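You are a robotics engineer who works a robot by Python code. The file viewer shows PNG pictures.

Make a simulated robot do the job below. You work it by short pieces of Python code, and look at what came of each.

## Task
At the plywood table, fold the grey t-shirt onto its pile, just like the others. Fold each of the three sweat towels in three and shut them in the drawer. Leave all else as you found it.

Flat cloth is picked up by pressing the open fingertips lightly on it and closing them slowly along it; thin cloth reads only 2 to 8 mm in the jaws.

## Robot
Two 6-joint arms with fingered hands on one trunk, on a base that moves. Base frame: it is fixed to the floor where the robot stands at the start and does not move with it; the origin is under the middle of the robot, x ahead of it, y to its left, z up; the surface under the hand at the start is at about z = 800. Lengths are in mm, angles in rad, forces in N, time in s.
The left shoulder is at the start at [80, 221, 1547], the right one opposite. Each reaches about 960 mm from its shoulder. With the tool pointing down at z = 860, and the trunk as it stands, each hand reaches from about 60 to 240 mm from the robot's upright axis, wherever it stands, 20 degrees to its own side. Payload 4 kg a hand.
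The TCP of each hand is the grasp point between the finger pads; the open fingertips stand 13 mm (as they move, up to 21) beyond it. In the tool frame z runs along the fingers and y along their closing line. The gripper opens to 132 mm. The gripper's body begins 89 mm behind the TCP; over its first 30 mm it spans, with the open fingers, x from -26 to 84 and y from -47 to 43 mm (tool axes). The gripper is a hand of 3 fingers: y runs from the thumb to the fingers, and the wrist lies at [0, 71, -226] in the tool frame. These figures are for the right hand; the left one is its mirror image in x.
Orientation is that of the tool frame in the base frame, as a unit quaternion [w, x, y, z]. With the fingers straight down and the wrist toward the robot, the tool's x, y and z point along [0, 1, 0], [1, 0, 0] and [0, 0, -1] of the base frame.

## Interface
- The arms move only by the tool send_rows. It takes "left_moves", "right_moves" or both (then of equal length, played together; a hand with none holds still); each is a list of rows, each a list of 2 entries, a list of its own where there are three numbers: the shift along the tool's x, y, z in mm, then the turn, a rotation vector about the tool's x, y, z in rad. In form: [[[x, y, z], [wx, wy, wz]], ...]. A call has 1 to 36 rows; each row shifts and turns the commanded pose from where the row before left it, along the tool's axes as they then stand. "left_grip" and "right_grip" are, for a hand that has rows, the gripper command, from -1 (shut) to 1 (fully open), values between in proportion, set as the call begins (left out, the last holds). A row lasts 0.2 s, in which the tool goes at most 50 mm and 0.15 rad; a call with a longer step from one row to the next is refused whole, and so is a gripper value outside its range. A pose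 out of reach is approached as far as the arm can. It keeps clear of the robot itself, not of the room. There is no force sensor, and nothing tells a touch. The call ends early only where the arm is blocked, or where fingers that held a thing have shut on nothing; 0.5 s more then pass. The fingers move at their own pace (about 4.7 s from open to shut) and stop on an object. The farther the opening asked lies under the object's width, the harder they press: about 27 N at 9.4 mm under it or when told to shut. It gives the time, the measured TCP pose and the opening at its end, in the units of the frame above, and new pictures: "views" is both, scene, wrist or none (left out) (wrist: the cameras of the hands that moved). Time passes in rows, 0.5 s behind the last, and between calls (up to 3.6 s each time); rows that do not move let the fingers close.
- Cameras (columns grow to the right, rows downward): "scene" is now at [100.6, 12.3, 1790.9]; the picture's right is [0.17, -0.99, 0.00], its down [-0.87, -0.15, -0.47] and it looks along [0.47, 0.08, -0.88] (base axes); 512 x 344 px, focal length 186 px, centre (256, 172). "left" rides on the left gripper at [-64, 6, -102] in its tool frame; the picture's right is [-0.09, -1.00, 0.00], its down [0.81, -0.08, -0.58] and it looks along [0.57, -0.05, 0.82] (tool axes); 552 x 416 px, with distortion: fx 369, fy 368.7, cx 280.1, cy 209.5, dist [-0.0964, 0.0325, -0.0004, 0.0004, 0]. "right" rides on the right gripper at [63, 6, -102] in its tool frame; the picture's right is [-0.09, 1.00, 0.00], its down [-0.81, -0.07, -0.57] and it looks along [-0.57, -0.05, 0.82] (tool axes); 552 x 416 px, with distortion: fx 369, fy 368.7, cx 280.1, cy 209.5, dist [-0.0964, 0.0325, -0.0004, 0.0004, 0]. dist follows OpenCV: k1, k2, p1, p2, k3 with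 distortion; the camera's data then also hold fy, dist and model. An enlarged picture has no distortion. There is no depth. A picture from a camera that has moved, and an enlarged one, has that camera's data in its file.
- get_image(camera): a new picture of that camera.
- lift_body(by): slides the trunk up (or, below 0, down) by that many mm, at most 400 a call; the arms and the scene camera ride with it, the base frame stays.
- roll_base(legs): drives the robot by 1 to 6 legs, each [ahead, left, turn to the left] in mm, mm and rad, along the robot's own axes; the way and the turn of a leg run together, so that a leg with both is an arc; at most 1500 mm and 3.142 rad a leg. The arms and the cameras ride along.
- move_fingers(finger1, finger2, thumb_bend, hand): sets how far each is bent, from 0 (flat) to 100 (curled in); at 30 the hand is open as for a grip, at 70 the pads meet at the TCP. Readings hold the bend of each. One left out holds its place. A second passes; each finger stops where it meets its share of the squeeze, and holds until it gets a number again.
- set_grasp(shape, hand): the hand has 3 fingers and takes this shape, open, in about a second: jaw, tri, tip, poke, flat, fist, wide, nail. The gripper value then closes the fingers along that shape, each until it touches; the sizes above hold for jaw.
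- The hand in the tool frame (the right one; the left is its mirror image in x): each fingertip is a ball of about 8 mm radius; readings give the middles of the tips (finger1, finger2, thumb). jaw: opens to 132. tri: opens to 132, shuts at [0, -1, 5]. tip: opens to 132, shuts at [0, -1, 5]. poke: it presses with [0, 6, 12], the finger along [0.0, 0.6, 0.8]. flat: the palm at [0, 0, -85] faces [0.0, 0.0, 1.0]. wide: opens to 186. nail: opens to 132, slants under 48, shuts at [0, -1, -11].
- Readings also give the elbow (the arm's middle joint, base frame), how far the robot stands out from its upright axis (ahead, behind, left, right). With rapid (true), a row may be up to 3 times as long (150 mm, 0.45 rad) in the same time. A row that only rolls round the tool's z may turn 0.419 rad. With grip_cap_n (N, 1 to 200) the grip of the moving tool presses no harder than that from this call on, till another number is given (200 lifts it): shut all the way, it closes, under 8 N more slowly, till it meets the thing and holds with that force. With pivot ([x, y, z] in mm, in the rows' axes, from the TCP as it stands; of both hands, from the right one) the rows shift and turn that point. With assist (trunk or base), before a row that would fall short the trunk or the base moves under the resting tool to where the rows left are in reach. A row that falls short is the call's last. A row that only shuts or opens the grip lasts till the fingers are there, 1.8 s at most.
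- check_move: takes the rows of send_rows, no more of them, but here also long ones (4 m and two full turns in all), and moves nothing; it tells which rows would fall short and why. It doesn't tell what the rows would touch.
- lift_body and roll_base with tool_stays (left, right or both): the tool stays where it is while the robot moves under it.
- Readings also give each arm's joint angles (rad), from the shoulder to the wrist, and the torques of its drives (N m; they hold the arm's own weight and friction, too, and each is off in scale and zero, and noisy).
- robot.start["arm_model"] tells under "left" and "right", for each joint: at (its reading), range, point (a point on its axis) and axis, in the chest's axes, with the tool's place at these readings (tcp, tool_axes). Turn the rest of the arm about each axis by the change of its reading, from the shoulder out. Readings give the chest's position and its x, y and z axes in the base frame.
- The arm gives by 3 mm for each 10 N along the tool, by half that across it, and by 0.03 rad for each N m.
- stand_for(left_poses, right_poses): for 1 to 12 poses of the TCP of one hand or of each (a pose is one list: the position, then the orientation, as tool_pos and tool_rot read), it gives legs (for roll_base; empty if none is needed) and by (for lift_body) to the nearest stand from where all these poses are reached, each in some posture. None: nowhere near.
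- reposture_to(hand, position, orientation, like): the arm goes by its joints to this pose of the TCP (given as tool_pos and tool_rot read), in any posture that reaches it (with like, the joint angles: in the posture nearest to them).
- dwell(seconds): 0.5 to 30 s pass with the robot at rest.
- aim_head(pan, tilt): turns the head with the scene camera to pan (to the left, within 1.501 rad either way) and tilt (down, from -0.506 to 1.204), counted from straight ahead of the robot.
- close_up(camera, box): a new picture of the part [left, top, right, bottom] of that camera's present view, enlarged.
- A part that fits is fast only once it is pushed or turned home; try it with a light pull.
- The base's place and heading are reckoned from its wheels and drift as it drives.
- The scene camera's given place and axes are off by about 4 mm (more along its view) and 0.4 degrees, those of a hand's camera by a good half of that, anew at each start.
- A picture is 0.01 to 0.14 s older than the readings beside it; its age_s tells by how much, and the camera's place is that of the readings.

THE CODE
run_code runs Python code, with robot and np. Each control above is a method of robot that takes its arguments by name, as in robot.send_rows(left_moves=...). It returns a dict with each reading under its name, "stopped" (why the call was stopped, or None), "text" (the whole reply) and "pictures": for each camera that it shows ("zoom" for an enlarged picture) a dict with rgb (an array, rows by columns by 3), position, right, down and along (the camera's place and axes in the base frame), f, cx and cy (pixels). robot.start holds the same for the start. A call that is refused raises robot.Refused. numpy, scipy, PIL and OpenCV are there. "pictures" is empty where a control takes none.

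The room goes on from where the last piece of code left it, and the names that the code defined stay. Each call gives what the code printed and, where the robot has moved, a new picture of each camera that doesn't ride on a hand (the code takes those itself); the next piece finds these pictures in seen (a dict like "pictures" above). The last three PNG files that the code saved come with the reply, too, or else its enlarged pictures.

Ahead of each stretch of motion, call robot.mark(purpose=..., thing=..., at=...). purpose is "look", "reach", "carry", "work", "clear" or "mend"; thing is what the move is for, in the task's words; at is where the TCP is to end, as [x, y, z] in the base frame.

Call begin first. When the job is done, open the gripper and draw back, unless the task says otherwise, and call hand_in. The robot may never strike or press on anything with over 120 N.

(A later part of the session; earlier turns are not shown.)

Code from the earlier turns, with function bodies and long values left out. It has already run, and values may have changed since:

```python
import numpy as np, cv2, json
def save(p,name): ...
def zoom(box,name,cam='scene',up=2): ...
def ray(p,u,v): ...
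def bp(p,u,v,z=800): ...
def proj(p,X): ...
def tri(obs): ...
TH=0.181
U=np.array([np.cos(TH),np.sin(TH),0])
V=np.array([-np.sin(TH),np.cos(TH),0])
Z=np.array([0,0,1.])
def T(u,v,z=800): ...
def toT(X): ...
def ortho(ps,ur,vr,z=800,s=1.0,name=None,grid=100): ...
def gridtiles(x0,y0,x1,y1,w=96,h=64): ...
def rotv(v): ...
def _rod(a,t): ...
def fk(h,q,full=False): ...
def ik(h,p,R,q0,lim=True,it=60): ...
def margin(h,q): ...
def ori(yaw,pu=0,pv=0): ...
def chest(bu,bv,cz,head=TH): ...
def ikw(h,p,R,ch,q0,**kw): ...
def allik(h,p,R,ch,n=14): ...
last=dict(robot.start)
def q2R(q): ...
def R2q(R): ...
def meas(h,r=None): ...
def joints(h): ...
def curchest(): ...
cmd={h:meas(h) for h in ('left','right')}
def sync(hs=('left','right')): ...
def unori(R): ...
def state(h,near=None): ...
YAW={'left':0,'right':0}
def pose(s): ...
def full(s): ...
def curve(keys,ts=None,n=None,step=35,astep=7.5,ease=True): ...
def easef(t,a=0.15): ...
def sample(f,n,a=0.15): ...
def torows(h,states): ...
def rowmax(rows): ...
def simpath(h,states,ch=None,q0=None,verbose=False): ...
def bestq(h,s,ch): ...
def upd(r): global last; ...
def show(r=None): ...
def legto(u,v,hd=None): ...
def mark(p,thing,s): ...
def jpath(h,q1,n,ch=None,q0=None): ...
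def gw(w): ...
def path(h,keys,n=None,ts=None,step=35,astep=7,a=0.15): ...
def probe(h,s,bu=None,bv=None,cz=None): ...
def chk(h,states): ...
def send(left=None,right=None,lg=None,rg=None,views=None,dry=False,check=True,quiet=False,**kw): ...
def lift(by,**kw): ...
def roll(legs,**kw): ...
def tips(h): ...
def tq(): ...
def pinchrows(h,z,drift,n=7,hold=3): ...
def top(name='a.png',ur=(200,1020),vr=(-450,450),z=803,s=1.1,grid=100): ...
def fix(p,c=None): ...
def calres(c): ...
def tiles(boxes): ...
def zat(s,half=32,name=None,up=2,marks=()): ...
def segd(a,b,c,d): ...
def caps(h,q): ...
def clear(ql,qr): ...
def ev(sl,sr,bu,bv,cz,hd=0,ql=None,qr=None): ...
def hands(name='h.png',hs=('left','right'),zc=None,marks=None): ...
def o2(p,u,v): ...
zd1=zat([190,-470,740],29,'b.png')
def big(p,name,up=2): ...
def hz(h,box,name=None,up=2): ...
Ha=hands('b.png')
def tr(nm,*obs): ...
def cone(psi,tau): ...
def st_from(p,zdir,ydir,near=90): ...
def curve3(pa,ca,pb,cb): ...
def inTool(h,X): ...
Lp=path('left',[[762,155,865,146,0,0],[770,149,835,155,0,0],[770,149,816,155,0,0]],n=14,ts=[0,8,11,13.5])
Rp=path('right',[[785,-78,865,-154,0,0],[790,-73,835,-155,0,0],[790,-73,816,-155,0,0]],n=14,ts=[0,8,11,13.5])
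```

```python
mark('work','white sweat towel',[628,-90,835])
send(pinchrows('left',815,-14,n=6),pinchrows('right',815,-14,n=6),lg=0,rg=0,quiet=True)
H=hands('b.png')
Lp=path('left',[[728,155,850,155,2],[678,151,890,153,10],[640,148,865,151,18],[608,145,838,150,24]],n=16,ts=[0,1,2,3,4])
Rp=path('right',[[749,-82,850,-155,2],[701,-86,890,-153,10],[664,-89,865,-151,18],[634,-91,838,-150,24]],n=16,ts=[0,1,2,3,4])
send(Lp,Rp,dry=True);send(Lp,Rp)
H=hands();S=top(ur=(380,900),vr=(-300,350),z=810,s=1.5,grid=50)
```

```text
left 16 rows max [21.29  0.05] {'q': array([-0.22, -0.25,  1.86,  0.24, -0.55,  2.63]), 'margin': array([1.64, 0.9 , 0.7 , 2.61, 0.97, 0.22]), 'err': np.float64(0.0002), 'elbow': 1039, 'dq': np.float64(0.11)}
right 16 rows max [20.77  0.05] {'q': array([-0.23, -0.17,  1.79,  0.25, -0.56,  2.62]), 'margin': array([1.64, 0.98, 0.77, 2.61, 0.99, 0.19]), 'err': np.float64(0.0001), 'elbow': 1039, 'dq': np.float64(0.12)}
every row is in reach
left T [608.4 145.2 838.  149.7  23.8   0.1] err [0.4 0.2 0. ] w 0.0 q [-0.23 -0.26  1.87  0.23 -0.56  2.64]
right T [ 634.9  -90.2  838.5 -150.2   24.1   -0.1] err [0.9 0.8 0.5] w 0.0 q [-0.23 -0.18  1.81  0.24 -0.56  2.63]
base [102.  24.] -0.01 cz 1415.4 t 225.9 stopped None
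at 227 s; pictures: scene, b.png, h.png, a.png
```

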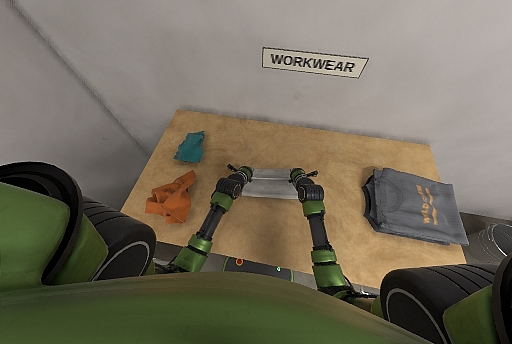

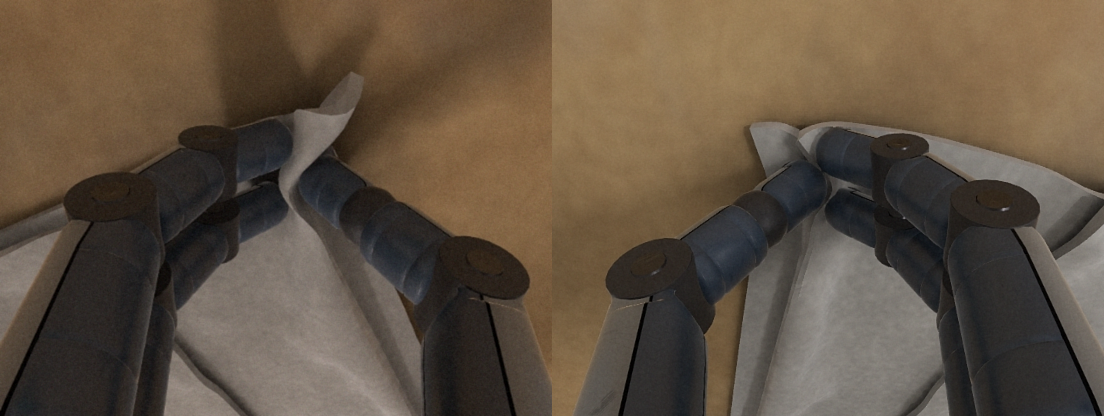

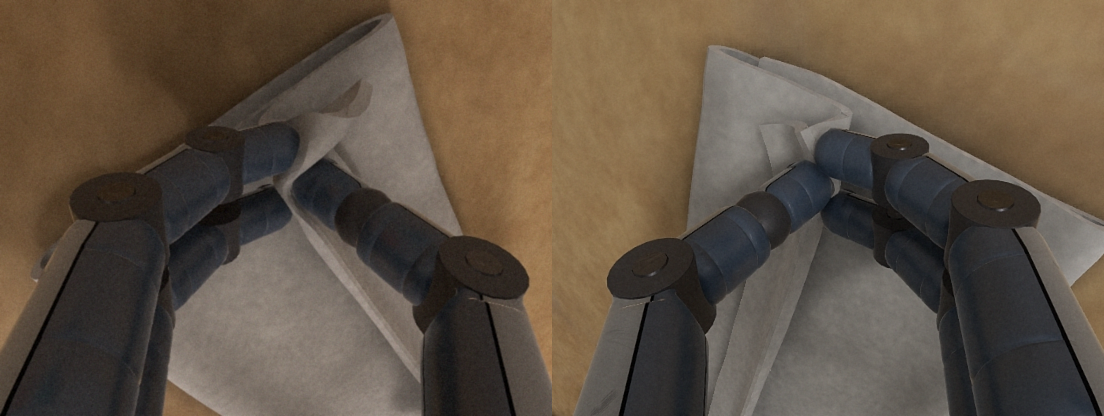

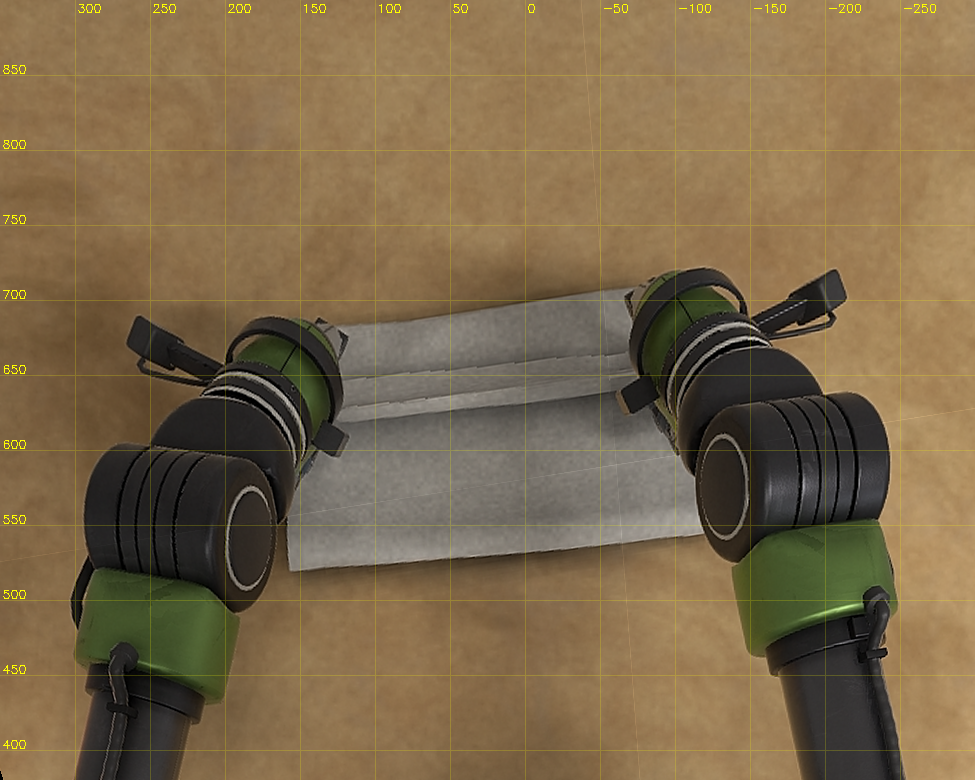

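```python
send(path('left',[[586,146,838,148,30]],n=4),path('right',[[606,-94,838,-148,30]],n=4),quiet=True)
s1,s2=state('left'),state('right')
send([s1+np.array([-1,0,1,0,0,0])*i for i in range(1,7)],[s2+np.array([-1,0,1,0,0,0])*i for i in range(1,7)],lg=40,rg=40)
H=hands();S=top(ur=(380,900),vr=(-300,350),z=812,s=1.5,grid=50)
```

```text
left T [580.2 146.3 843.4 147.9  30.    0.3] err [ 0.2  0.3 -0.6] w 40.9 q [-0.26 -0.37  1.93  0.26 -0.4   2.57]
right T [ 600.7  -94.1  843.4 -148.3   30.4   -0.1] err [ 0.7 -0.1 -0.6] w 41.9 q [-0.26 -0.32  1.88  0.29 -0.41  2.53]
base [102.  24.] -0.01 cz 1415.4 t 231.6 stopped None
at 232 s; pictures: scene, h.png, a.png
```

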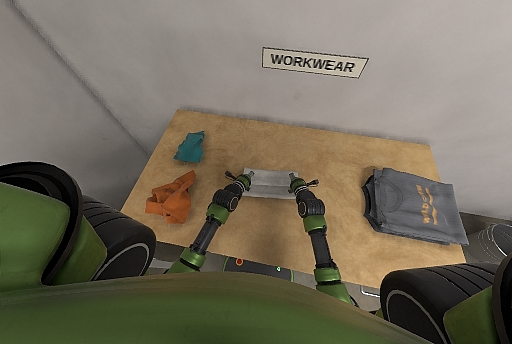

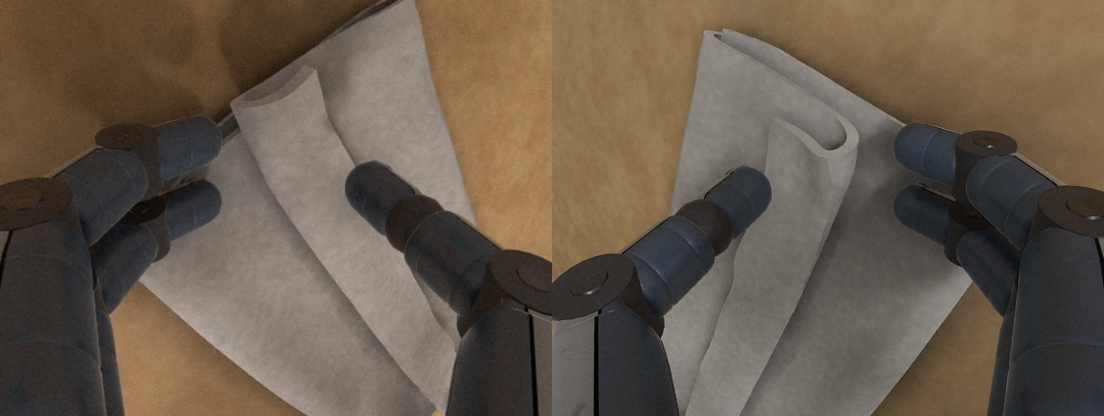

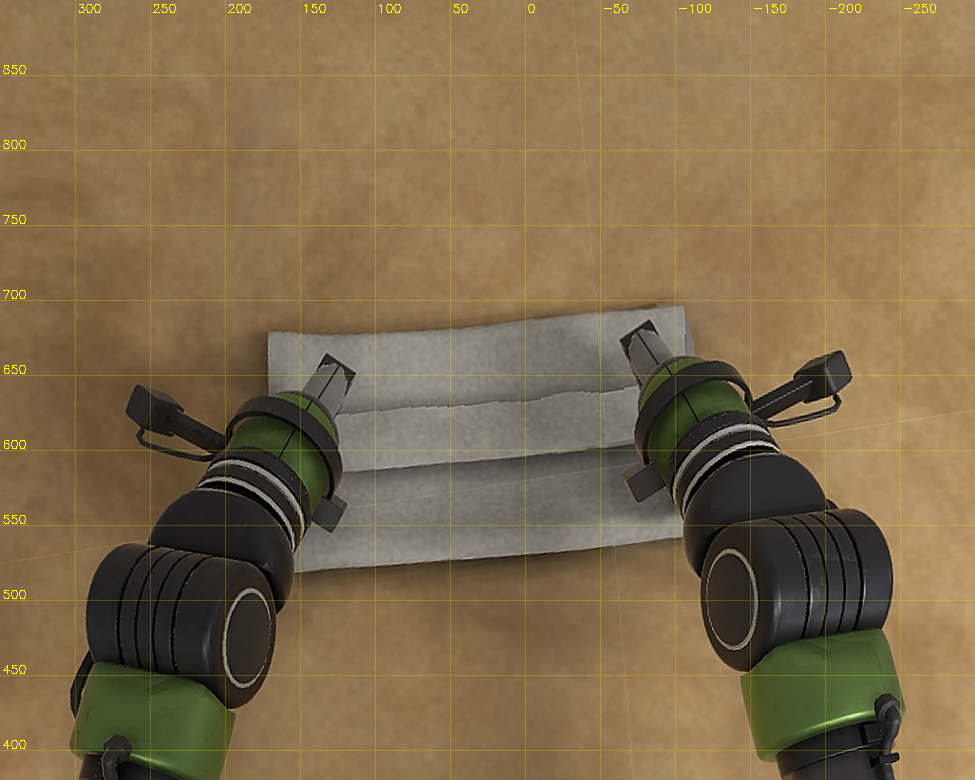

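```python
def tcp_for(h,tip,pos,o):
    R=ori(*np.radians(o));t=np.array(last[h+'_fingertips']);t=t[2] if tip=='thumb' else (t[0]+t[1])/2
    return np.r_[np.array(pos)-toT(R@t),o]
mark('work','white sweat towel',[520,-70,835])
oL,oR=[145,-12,-4],[-145,-12,4]
Lp=path('left',[tcp_for('left','thumb',[634,116,850],[146,2,-2]),tcp_for('left','thumb',[635,112,823],oL)],n=9)
Rp=path('right',[tcp_for('right','thumb',[652,-58,850],[-146,2,2]),tcp_for('right','thumb',[653,-52,823],oR)],n=9)
send(Lp,Rp);print(tips('left'),tips('right'));H=hands('b.png')
Lp=path('left',[tcp_for('left','thumb',[575,107,823],oL)],n=8);Rp=path('right',[tcp_for('right','thumb',[593,-57,823],oR)],n=8)
send(Lp,Rp)
H=hands();S=top(ur=(380,900),vr=(-300,350),z=812,s=1.5,grid=50)
```

```text
left T [613.2 129.6 830.1 144.7 -12.   -3.4] err [ 0.6  0.4 -0.7] w 40.7 q [-0.14  0.11  1.61  0.39 -1.28  2.71]
right T [ 630.5  -69.   830.4 -145.2  -11.4    4.1] err [ 0.9 -0.  -0.7] w 41.2 q [-0.17  0.16  1.55  0.39 -1.25  2.72]
base [102.  24.] -0.01 cz 1415.4 t 234.7 stopped None
[[595.98 154.88 827.52]
 [583.05 136.41 830.98]
 [635.54 112.32 822.18]] [[613.6  -94.48 826.35]
 [600.28 -74.81 831.6 ]
 [653.1  -51.9  822.66]]
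left T [553.3 124.1 829.7 144.7 -12.   -3.5] err [ 0.8 -0.1 -1.1] w 39.3 q [-0.18 -0.04  1.79  0.37 -1.28  2.75]
right T [ 572.4  -74.5  829.9 -145.2  -11.4    4.1] err [ 1.9 -0.3 -1.1] w 38.9 q [-0.17  0.    1.74  0.38 -1.27  2.74]
base [102.  24.] -0.01 cz 1415.4 t 236.8 stopped None
at 237 s; pictures: scene, b.png, h.png, a.png
```

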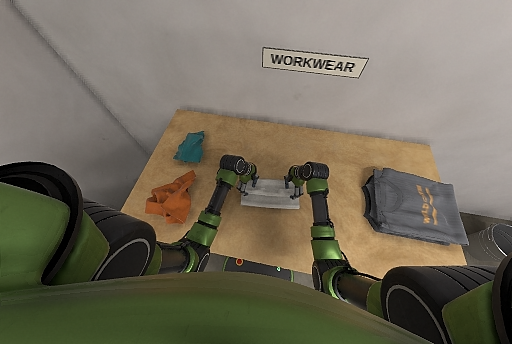

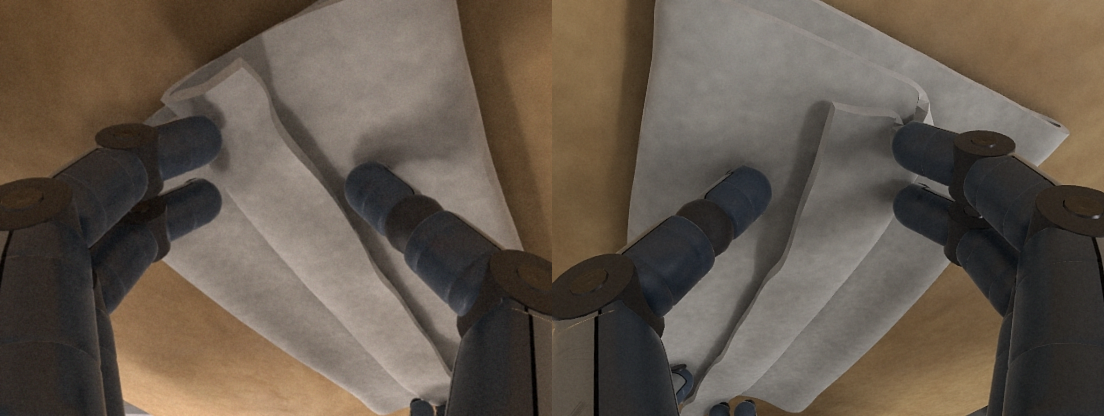

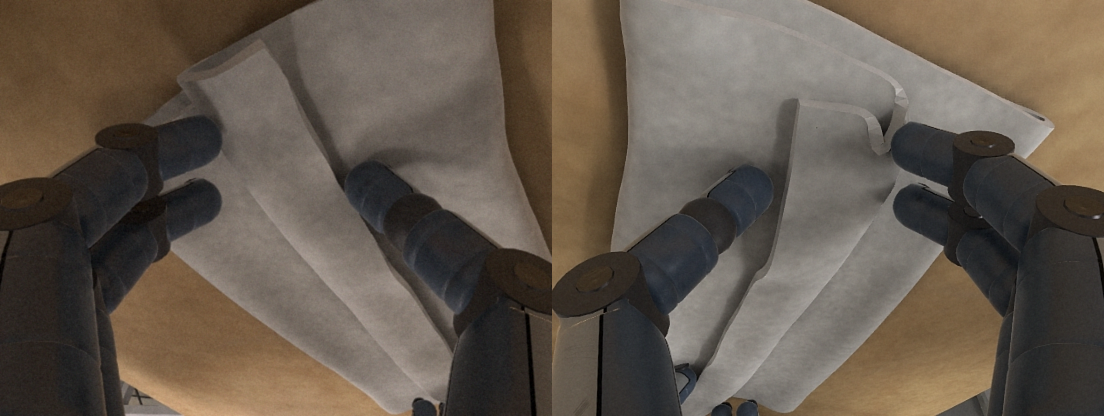

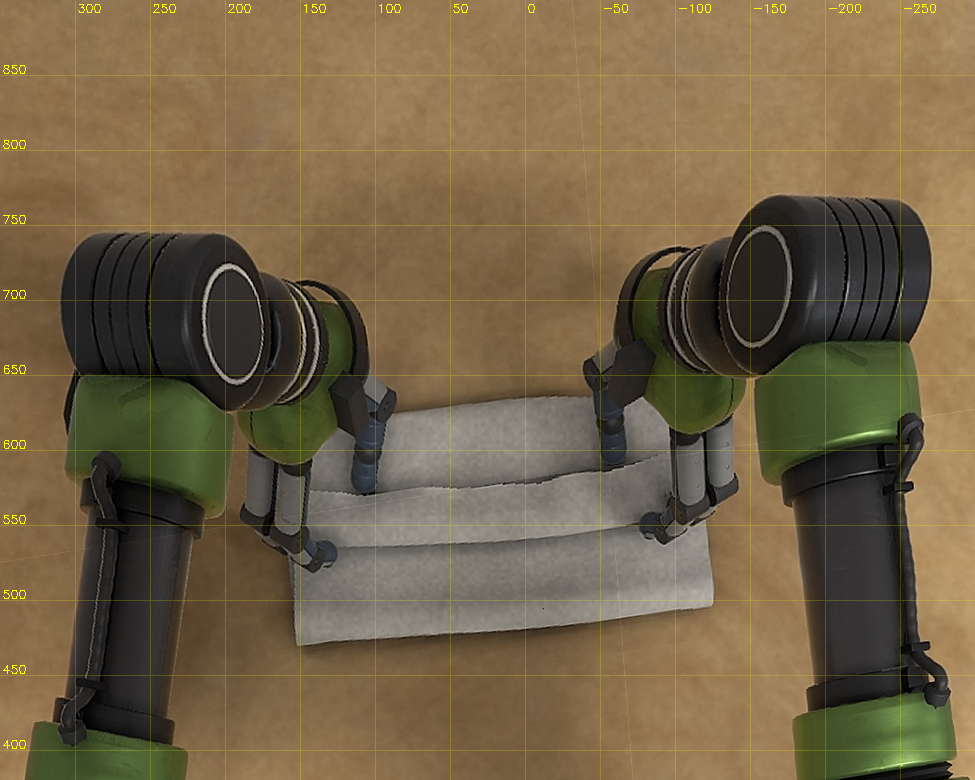

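```python
mark('clear','white sweat towel',[560,-110,930])
send(path('left',[[555,126,870,145,-8,-2],[560,150,930,140,0,0]],n=7),path('right',[[574,-76,870,-145,-8,2],[540,-130,930,-150,5,0]],n=7))
S=top(ur=(150,1050),vr=(-880,760),z=800,s=0.9);zd2=zat([200,-470,740],29,'b.png')
```

```text
left T [561.1 149.6 929.2 140.    0.    0.3] err [ 1.1 -0.4 -0.8] w 41.2 q [-0.15 -0.1   2.12  0.34 -1.41  2.66]
right T [ 540.9 -130.2  928.6 -150.1    5.2   -0. ] err [ 0.9 -0.2 -1.4] w 40.5 q [-0.11 -0.23  2.23  0.27 -1.26  2.73]
base [102.  24.] -0.01 cz 1415.3 t 239.0 stopped None
at 239 s; pictures: scene, a.png, b.png
```

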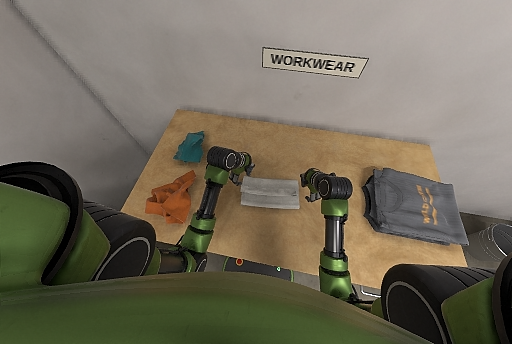

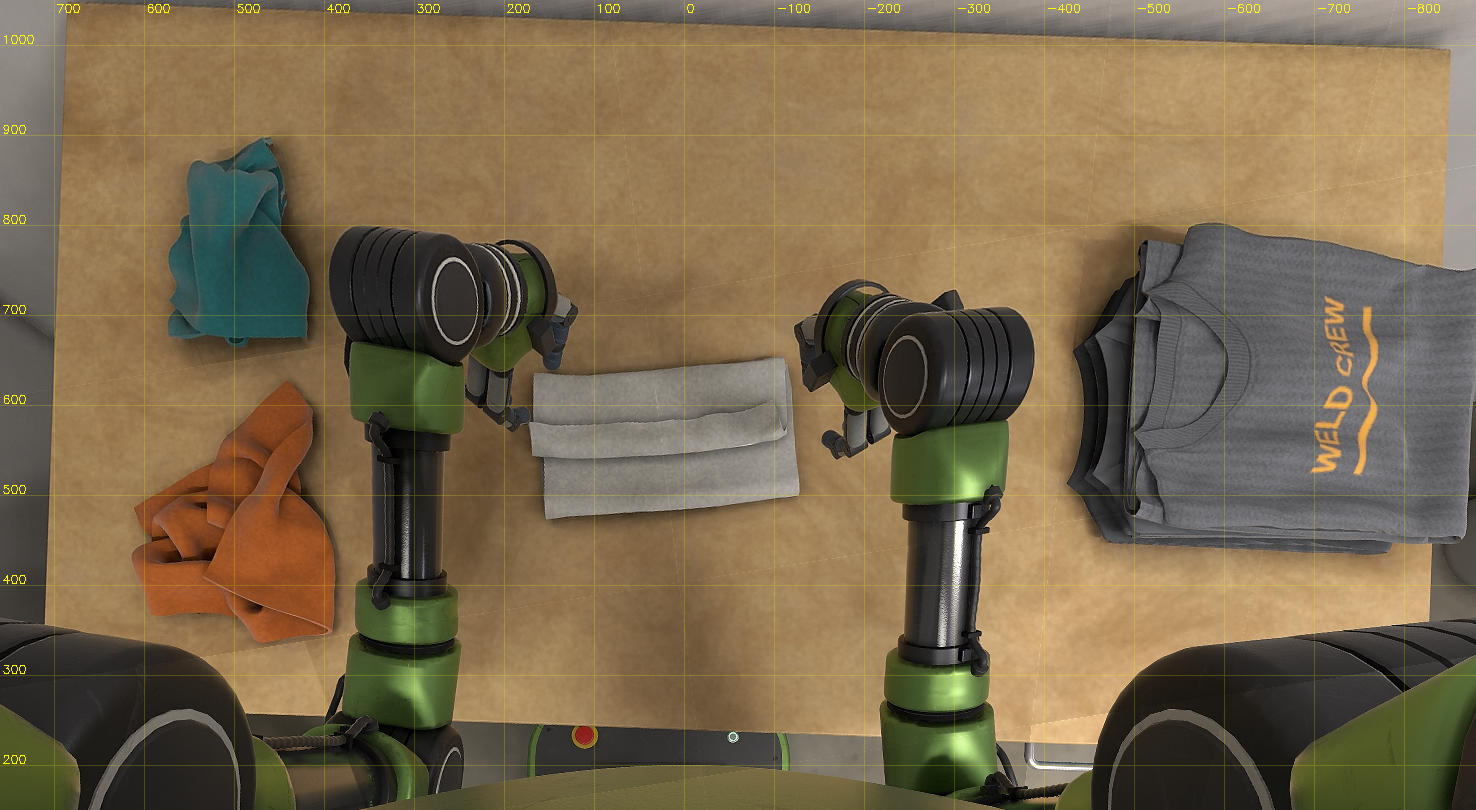

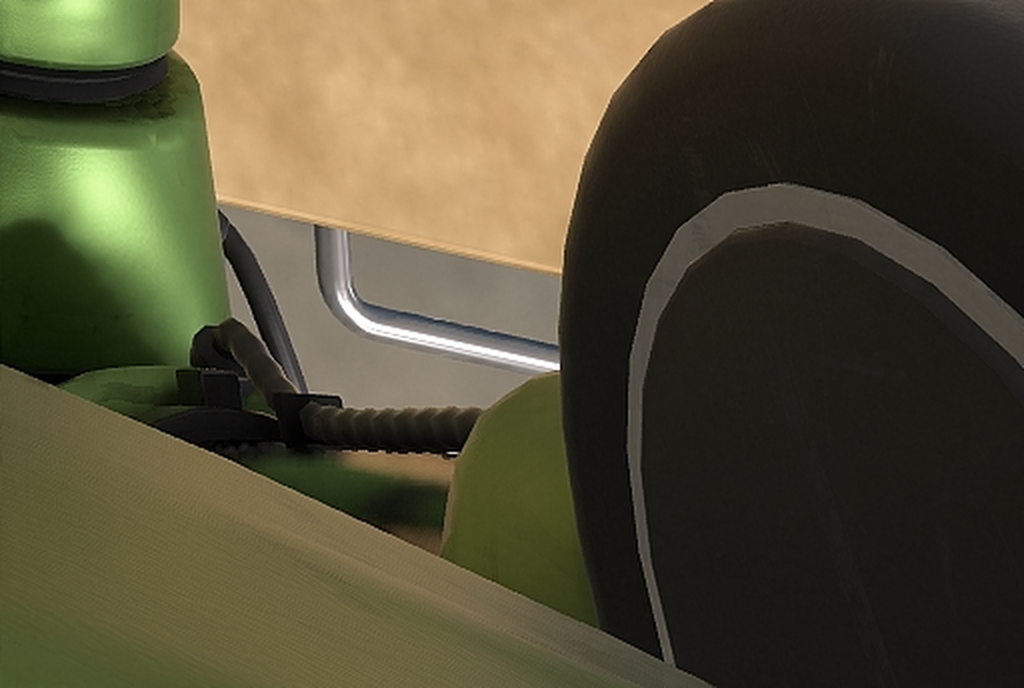

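```python
def setTH(t):
    global TH,U,V
    TH=t;U=np.array([np.cos(TH),np.sin(TH),0]);V=np.array([-np.sin(TH),np.cos(TH),0])
setTH(0.181-0.0358)
mark('reach','drawer',[205,-480,745])
roll([legto(110,-10,TH-np.radians(45))])
zd3=zat([200,-470,740],36,'a.png');H=hands()
```

```text
left T [ 523.3 -240.4  929.    95.7    0.2    0.1] err [0. 0. 0.] w 41.2 q [-0.15 -0.1   2.12  0.34 -1.41  2.66]
right T [ 313.4 -426.1  928.6  165.4    3.6   -3.6] err [0. 0. 0.] w 40.5 q [-0.12 -0.23  2.23  0.27 -1.26  2.73]
base [107.  -8.] -0.779 cz 1415.3 t 241.8 stopped None
at 242 s; pictures: scene, a.png, h.png
```

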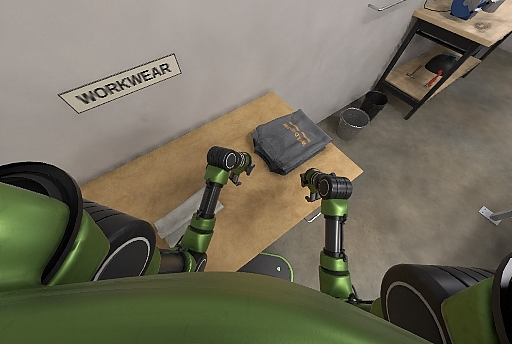

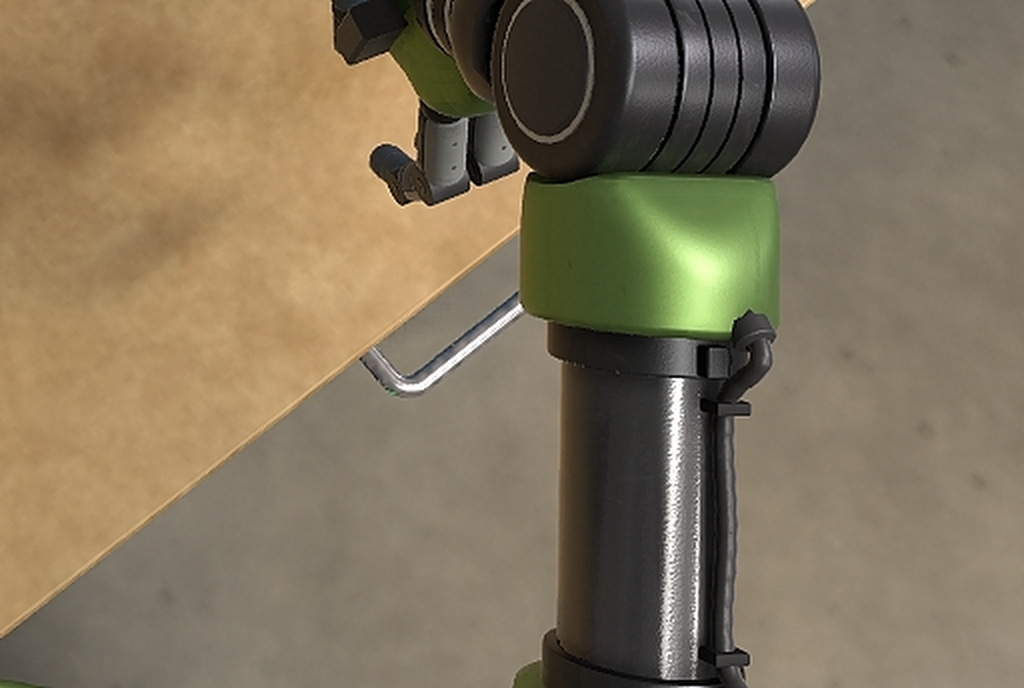

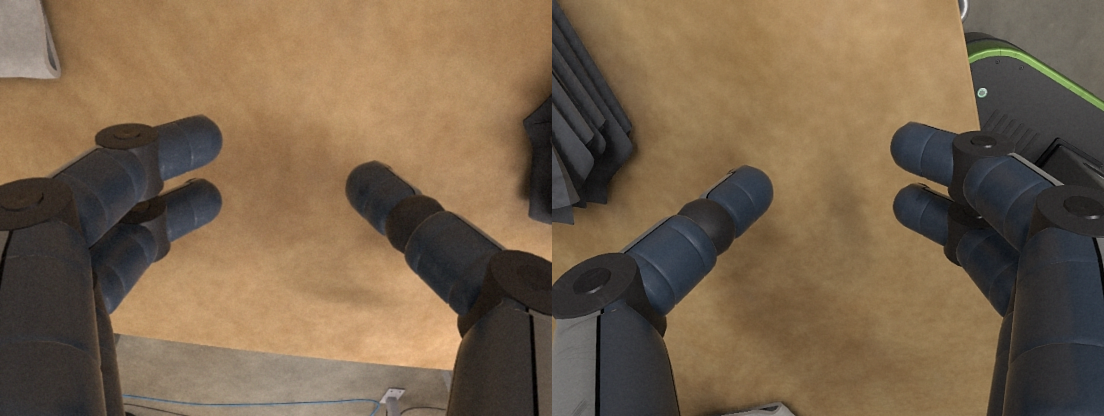

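```python
tr('bend',o2(zd3,405,387),o2(zd2,350,320),o2(zd1,440,284))
tr('bend',o2(zd3,405,387),(H['right'],412,15))
for zz in (720,740,760): print(zz,[toT(bp(p,u/2,v/2,zz)).round() for p,u,v in [(zd3,405,387),(zd3,510,310),(zd2,350,320),(zd1,440,284),(zd1,808,361)]])
print(toT(bp(zd3,362/2,351/2,800)))
print(YAW,state('right'))
```

```text
bend [ 220.5 -428.4  699.3] [-0.3 -0.4] [-1.1 -9.1] [-1.   8.1]
bend [ 219.  -429.8  697. ] [1.  0.5] [-1.3  1.1]
720 [array([ 219., -421.,  720.]), array([ 216., -496.,  720.]), array([ 214., -419.,  720.]), array([ 226., -428.,  720.]), array([ 228., -582.,  720.])]
740 [array([ 218., -413.,  740.]), array([ 216., -487.,  740.]), array([ 214., -409.,  740.]), array([ 226., -428.,  740.]), array([ 228., -578.,  740.])]
760 [array([ 217., -406.,  760.]), array([ 215., -478.,  760.]), array([ 214., -399.,  760.]), array([ 226., -427.,  760.]), array([ 228., -575.,  760.])]
[ 241.13 -385.7   800.  ]
{'left': np.float64(140.0), 'right': np.float64(-150.0)} [ 313.44 -426.14  928.6  -194.57    3.65   -3.63]
at 242 s; pictures: none, as the robot has not moved
```

```python
oH=[-200,56.4,-20.5]
Rp=path('right',[[205,-455,915,-196,25,-10],[140,-480,812]+oH],n=16,ts=[0,1,2])
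Lp=path('left',[[600,-20,990,125,0,0],[610,170,985,150,0,0]],n=16,ts=[0,1,2])
send(Lp,Rp,dry=True)
ch=curchest();ch=(ch[0]-75*Z,ch[1]);q=simpath('right',Rp)['q']
print(simpath('right',sample(curve([[140,-480,737]+oH,[228,-511,692]+oH,[60,-511,692,-200,47,-20],[-130,-511,692,-205,35,-18]]),20),ch,q))
```

```text
left 16 rows max [38.03  0.08] {'q': array([ 1.23, -0.22,  2.41,  0.57, -1.73,  2.39]), 'margin': array([0.64, 0.89, 0.1 , 2.3 , 0.28, 0.34]), 'err': np.float64(0.0002), 'elbow': 1039, 'dq': np.float64(0.11)}
right 16 rows max [21.51  0.09] {'q': array([ 1.23, -0.34,  1.45,  1.69, -1.73,  1.13]), 'margin': array([0.64, 0.61, 0.27, 1.17, 0.28, 0.29]), 'err': np.float64(0.0002), 'elbow': 1000000000, 'dq': np.float64(0.16)}
right hand would fall short: row 6, 7, 8, 9, 10, 11, 12, 13, 14, 15, 16 (row 6: the arm would meet the robot's body; short by 11.0 mm and 0.035 rad; another posture of the arm reaches the last pose; with assist the robot looks for a place from which the rows are in reach)
{'q': array([ 1.79,  0.07,  1.17,  1.18, -2.01,  1.07]), 'margin': array([0.08, 0.81, 1.13, 0.94, 0.  , 1.89]), 'err': np.float64(0.0002), 'elbow': 1000000000, 'dq': np.float64(0.14)}
at 242 s; pictures: scene
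```

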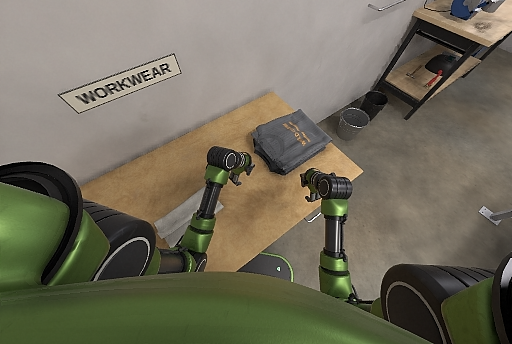

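```python
oH=[-195,58,-15.5]
keys=[[225,-560,925,-192,15,-5],[140,-590,840,-192,35,-10],[140,-540,750,-194,52,-14],[165,-492,728]+oH]
Rp=path('right',keys,n=22)
Lp=path('left',[[600,-20,985,125,0,0],[625,150,930,148,0,0]],n=22,ts=[0,1,2])
send(Lp,Rp,dry=True)
pull=sample(curve([[165,-492,728]+oH,[228,-511,692]+oH,[60,-511,692,-197,47,-15],[-130,-511,692,-205,33,-15]]),12)
print(chk('right',list(Rp)+list(pull)));print(simpath('right',list(Rp)+list(pull)))
```

```text
left 22 rows max [28.52  0.06] {'q': array([ 1.14, -0.27,  2.28,  0.54, -1.55,  2.34]), 'margin': array([0.72, 0.88, 0.13, 2.33, 0.37, 0.34]), 'err': np.float64(0.0001), 'elbow': 1039, 'dq': np.float64(0.08)}
right 22 rows max [28.77  0.08] {'q': array([ 1.09, -0.11,  0.94,  1.67, -1.72,  0.84]), 'margin': array([0.75, 0.94, 0.36, 1.19, 0.29, 0.29]), 'err': np.float64(0.0001), 'elbow': 1000000000, 'dq': np.float64(0.14)}
every row is in reach
every row is in reach
{'q': array([ 1.76,  0.21,  0.76,  1.05, -1.85,  0.83]), 'margin': array([0.11, 0.94, 0.36, 1.  , 0.14, 0.29]), 'err': np.float64(0.0002), 'elbow': 1000000000, 'dq': np.float64(0.22)}
at 242 s; pictures: scene
```

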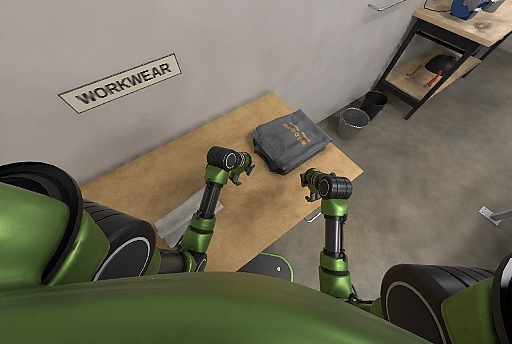

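```python
send(Lp,Rp,lg=50,rg=40)
H=hands();zd4=zat([200,-490,720],36,'a.png')
```

```text
left T [624.7 150.2 930.3 148.    0.   -0.4] err [-0.3  0.2  0.3] w 50.5 q [ 1.16 -0.27  2.29  0.55 -1.55  2.33]
right T [ 164.7 -491.7  728.2  165.2   58.1  -15.4] err [-0.3  0.3  0.2] w 40.5 q [ 1.1  -0.11  0.94  1.67 -1.73  0.84]
base [107.  -8.] -0.779 cz 1415.4 t 246.7 stopped None
at 247 s; pictures: scene, h.png, a.png
```

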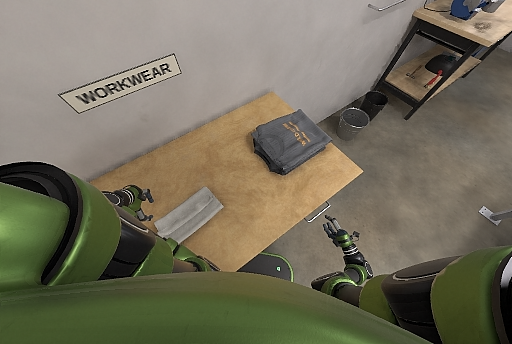

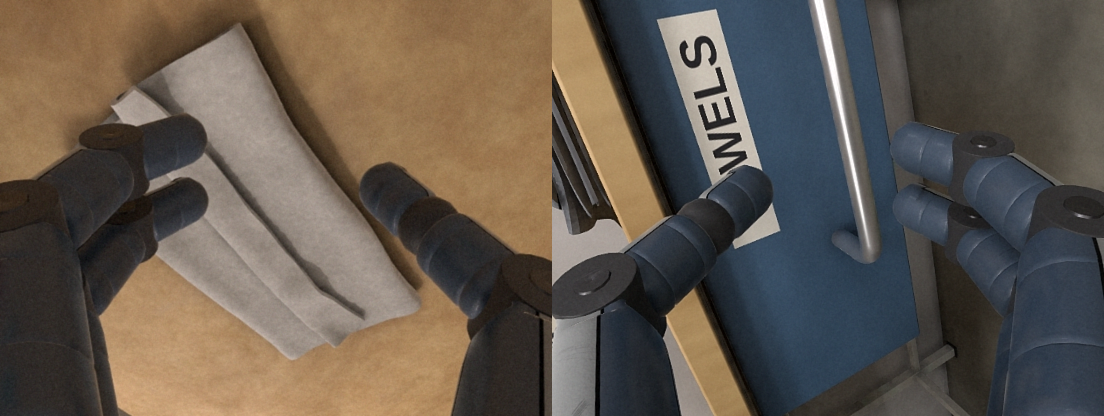

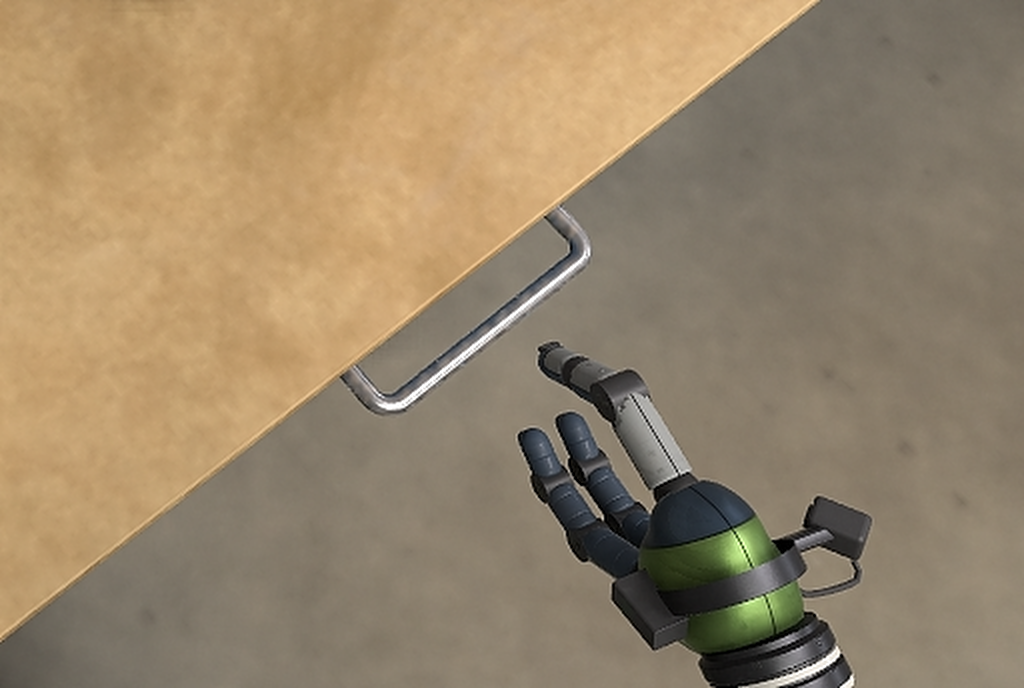

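```python
b=tr('bend',o2(zd4,390,405),(H['right'],317,254))
print('right bend',toT(bp(zd4,583/2,252/2,b[2])),'mid',toT(bp(zd4,487/2,331/2,b[2])))
def bpu(p,u,v,uu):
    d=toT(ray(p,u,v));o=toT(p['position']);return (o+d*(uu-o[0])/d[0]).round(1)
print('post',toT(bp(H['right'],288,237,b[2])))
for px in [(275,60),(295,150)]: print('bar',bpu(H['right'],*px,b[0]-2))
for px in [(366,335),(313,0),(195,402),(40,0)]: print('front',bpu(H['right'],*px,258))
```

```text
bend [ 218.  -431.4  693.3] [-0.3  1.3] [-1.9 -1.9]
right bend [ 218.61 -582.78  693.32] mid [ 217.42 -505.32  693.32]
post [ 249.93 -429.83  693.32]
bar [ 216.  -531.7  694.2]
bar [ 216.  -489.5  693.7]
front [ 258.  -313.5  642.4]
front [ 258.  -560.2  640.3]
front [ 258.  -340.4  782.1]
front [ 258.  -579.6  778. ]
at 247 s; pictures: none, as the robot has not moved
```

```python
mark('reach','drawer',[222,-509,690])
send(right=path('right',[[190,-500,709]+oH,[222,-509,690.5]+oH],n=7),rg=30)
s=state('right');send(right=[s]*5,rg=0)
print(last['right_bend'],tips('right'));H=hands(hs=('right',))
```

```text
left T [624.8 149.9 930.3 148.    0.   -0.4] err [-0.2 -0.1  0.3] w 50.5 q [ 1.16 -0.27  2.29  0.55 -1.55  2.33]
right T [ 222.  -509.1  690.5  165.1   58.1  -15.5] err [-0.  -0.1  0. ] w 30.9 q [ 0.84  0.07  0.54  1.84 -1.6   0.59]
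base [107.  -8.] -0.779 cz 1415.3 t 248.6 stopped None
left T [624.8 149.7 930.3 148.   -0.1  -0.3] err [-0.2 -0.3  0.3] w 50.5 q [ 1.16 -0.27  2.29  0.55 -1.55  2.33]
right T [ 223.3 -509.1  689.7  165.1   58.1  -15.3] err [ 1.3 -0.1 -0.8] w 1.7 q [ 0.84  0.07  0.53  1.84 -1.6   0.59]
base [107.  -8.] -0.779 cz 1415.3 t 251.4 stopped None
[72.0, 73.0, 78.0] [[ 220.39 -520.8   682.99]
 [ 226.04 -497.58  686.42]
 [ 219.63 -508.41  689.06]]
at 251 s; pictures: scene, h.png
```

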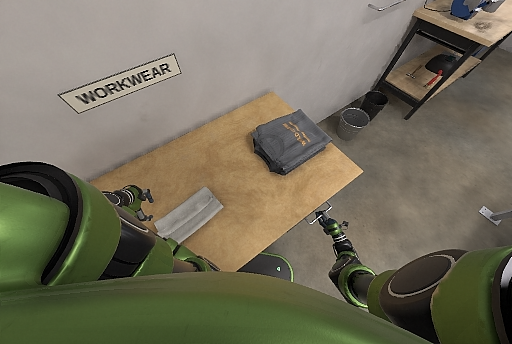

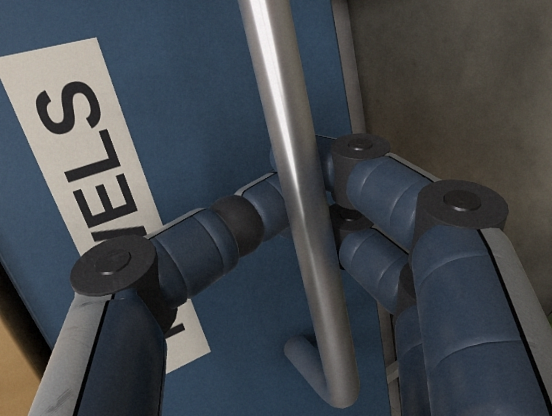

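```python
mark('work','drawer',[-90,-509,690])
send(right=path('right',[[2,-509,690.5,-198,50,-15.5]],n=14));tq()
H=hands(hs=('right',));zd5=zat([120,-490,700],50,'a.png')
```

```text
left T [624.3 148.7 930.9 148.   -0.   -0.3] err [-0.7 -1.3  0.9] w 50.5 q [ 1.16 -0.27  2.29  0.55 -1.55  2.33]
right T [   3.9 -510.4  688.9  162.1   50.6  -15.5] err [ 1.9 -1.4 -1.6] w 0.3 q [ 1.57  0.25  0.42  1.22 -1.9   0.63]
base [107.  -8.] -0.779 cz 1415.3 t 254.8 stopped None
   tq [0.71, 2.16, 1.03, 8.25, 0.72, 0.51, -0.49] [0.84, 12.22, -0.06, 4.61, 1.85, -3.02, -0.09] 
   tipz [925.88 926.27 926.68] [681.6  683.5  687.39] [55.0, 55.0, 55.0] [71.0, 72.0, 78.0]
at 255 s; pictures: scene, h.png, a.png
```

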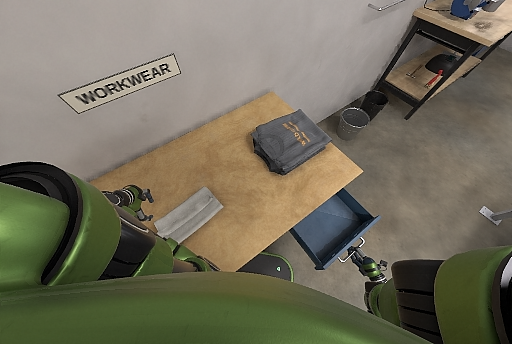

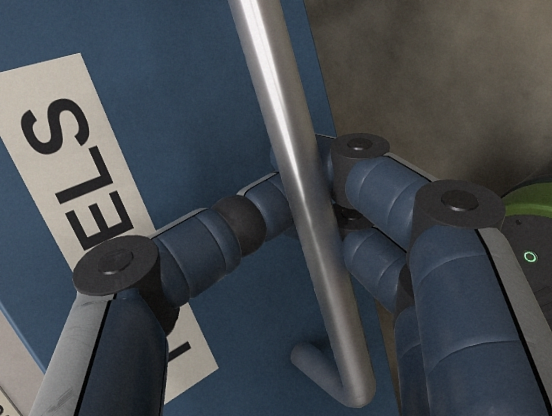

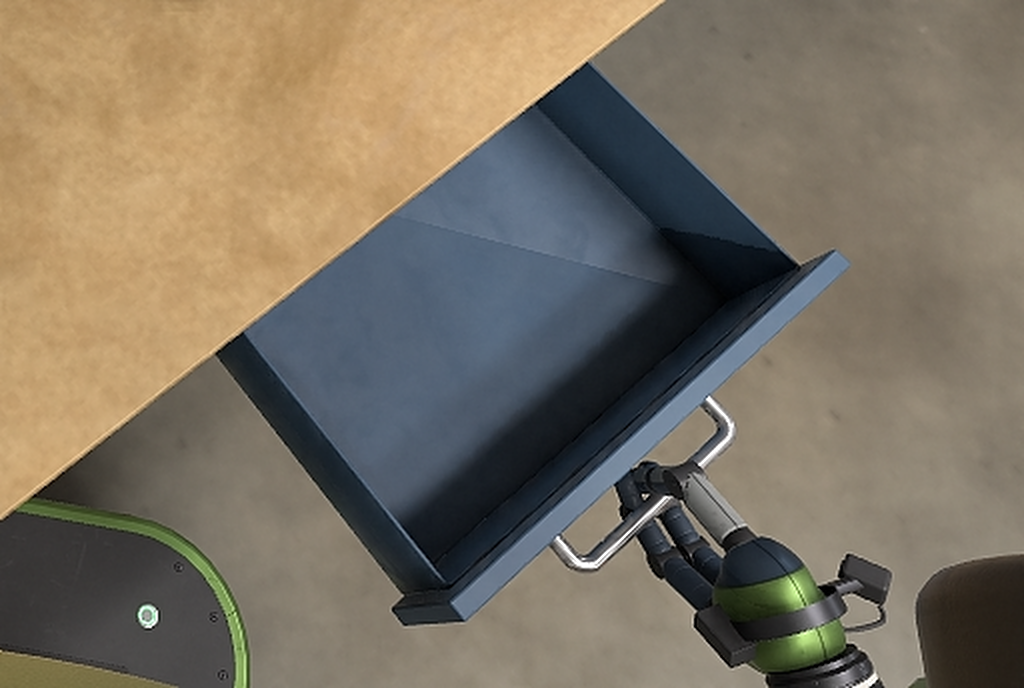

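```python
for nm,px,zz in [('front top L',(465,620),780),('front top R',(849,263),780),('front inner top R',(835,250),780),('wallR top',(590,65),765),('wallR top front',(797,266),765),('wallL top',(245,333),765),('wallL front',(447,585),765),('floorR',(540,108),655),('floorR front',(725,298),655)]:
    print(nm,toT(bp(zd5,px[0]/2,px[1]/2,zz)).round())
sc=fix(robot.get_image(camera='scene')['pictures']['scene'])
ortho([Ha['left'],sc],(-1800,900),(-2200,900),z=0,s=0.36,name='a.png',grid=200);
```

```text
front top L [  28. -317.  780.]
front top R [  30. -696.  780.]
front inner top R [  41. -696.  780.]
wallR top [ 239. -674.  765.]
wallR top front [  47. -675.  765.]
wallL top [ 240. -324.  765.]
wallL front [  46. -326.  765.]
floorR [ 244. -683.  655.]
floorR front [  48. -682.  655.]
at 255 s; pictures: a.png
```

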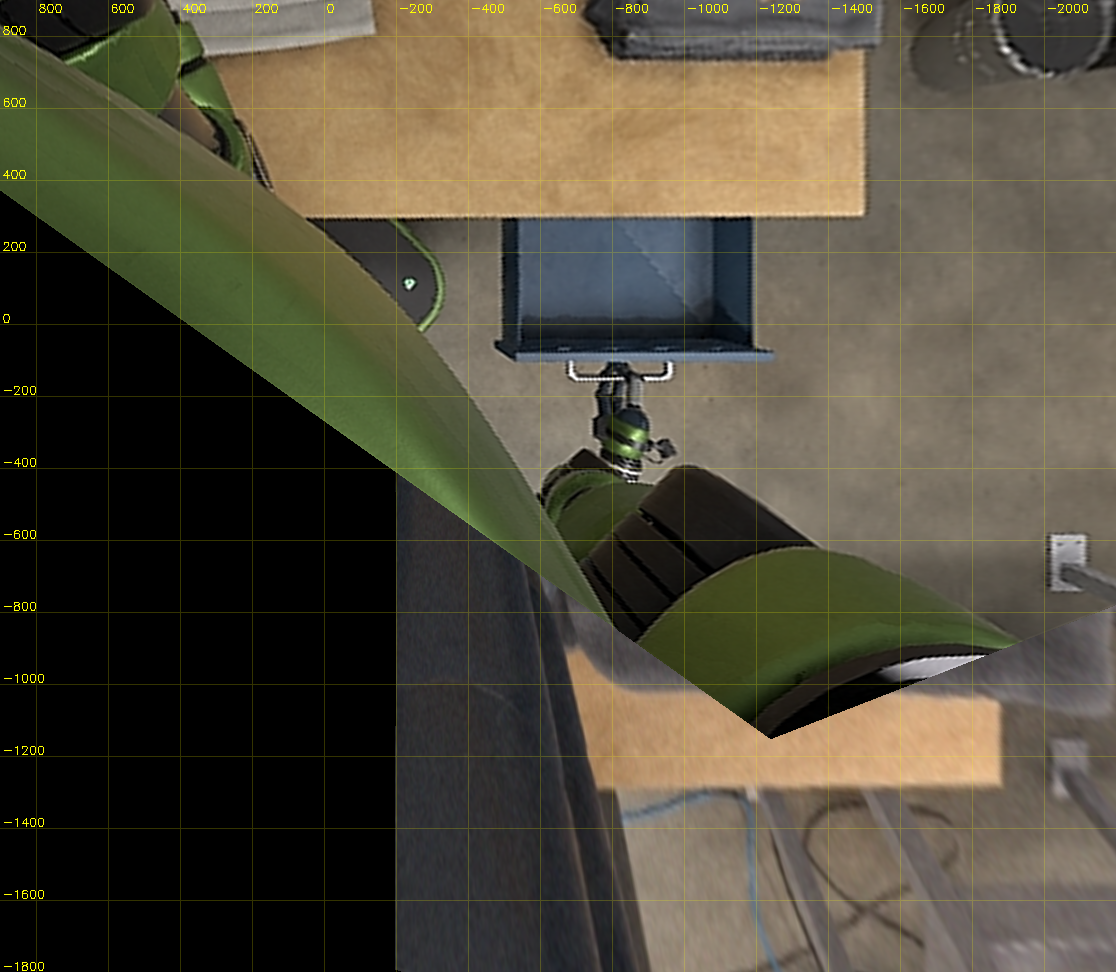

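```python
for du in (-30,-25,-25):
    s=state('right');t=s+np.array([du,0,0,-1.5,-3,0])
    send(right=path('right',[t],n=3,a=0),quiet=True)
    e=toT(meas('right')[0])-t[:3];print(t[0].round(),e.round(1),last['right_joint torques'],last['right_grip_width'],last['right_bend'])
    if e[0]>4.5 or last['stopped']: break
zd5=zat([90,-490,700],55,'a.png')
```

```text
-28.0 [ 2.9 -1.8 -2.1] [1.17, 12.22, -0.89, 5.69, 1.98, -3.37, 0.05] 0.0 [71.0, 72.0, 78.0]
-53.0 [ 2.6 -2.2 -2.7] [1.22, 12.96, -0.81, 5.47, 2.0, -3.67, 0.12] 0.0 [71.0, 72.0, 78.0]
-78.0 [ 3.  -2.5 -3.6] [2.07, 13.75, -0.7, 5.71, 1.98, -3.54, 0.23] 0.0 [71.0, 72.0, 78.0]
at 258 s; pictures: scene, a.png
```

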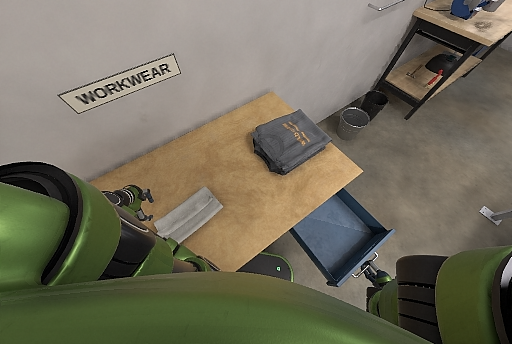

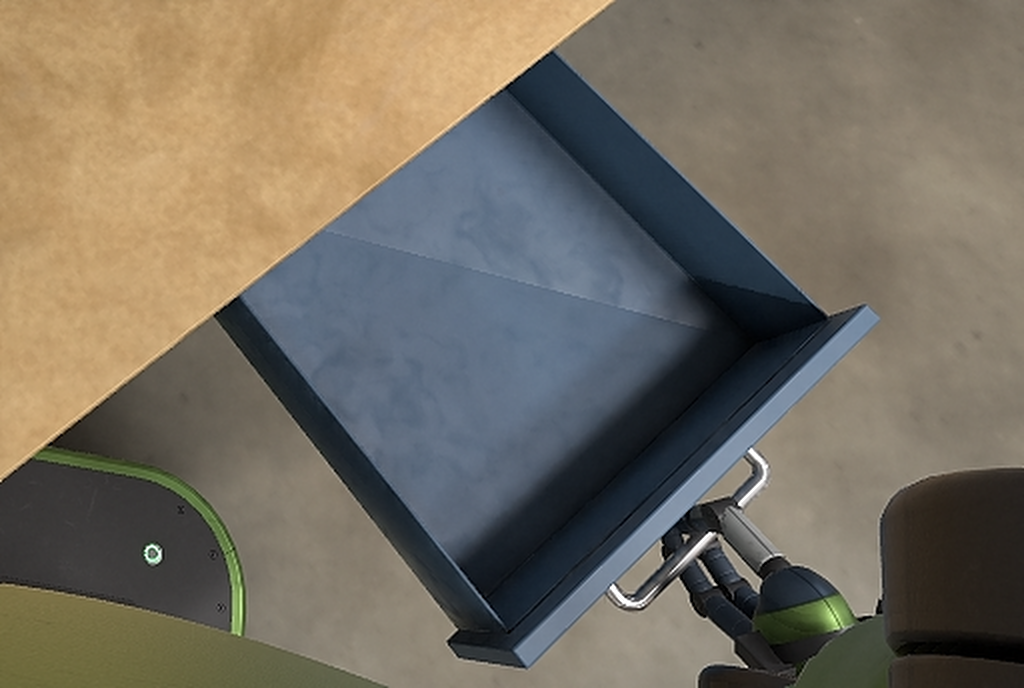

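```python
mark('clear','drawer',[-115,-497,735])
s=state('right');zt=toT(cmd['right'][1][:,2]);s0=s.copy();s0[0]+=4
send(right=[s0]*4+[np.r_[s0[:3]-zt*k,s0[3:]] for k in (5,18,35)],rg=34,quiet=True)
S=top(ur=(400,750),vr=(-200,300),z=812,s=2,grid=50)
keys=[[-115,-540,790,-200,28,-10],[-40,-620,880,-195,12,0],[220,-570,940,-185,5,0],[480,-330,945,-165,0,0],[610,-85,900,-152,0,0]]
Rp=path('right',keys,step=45);print(len(Rp));send(right=Rp,dry=True)
```

```text
35
right 35 rows max [44.58  0.11] {'q': array([-0.97,  0.48,  1.27,  0.22, -1.09,  2.8 ]), 'margin': array([0.12, 1.15, 0.55, 1.73, 0.03, 0.2 ]), 'err': np.float64(0.0003), 'elbow': 1071, 'dq': np.float64(0.15)}
every row is in reach
at 260 s; pictures: scene, a.png
```

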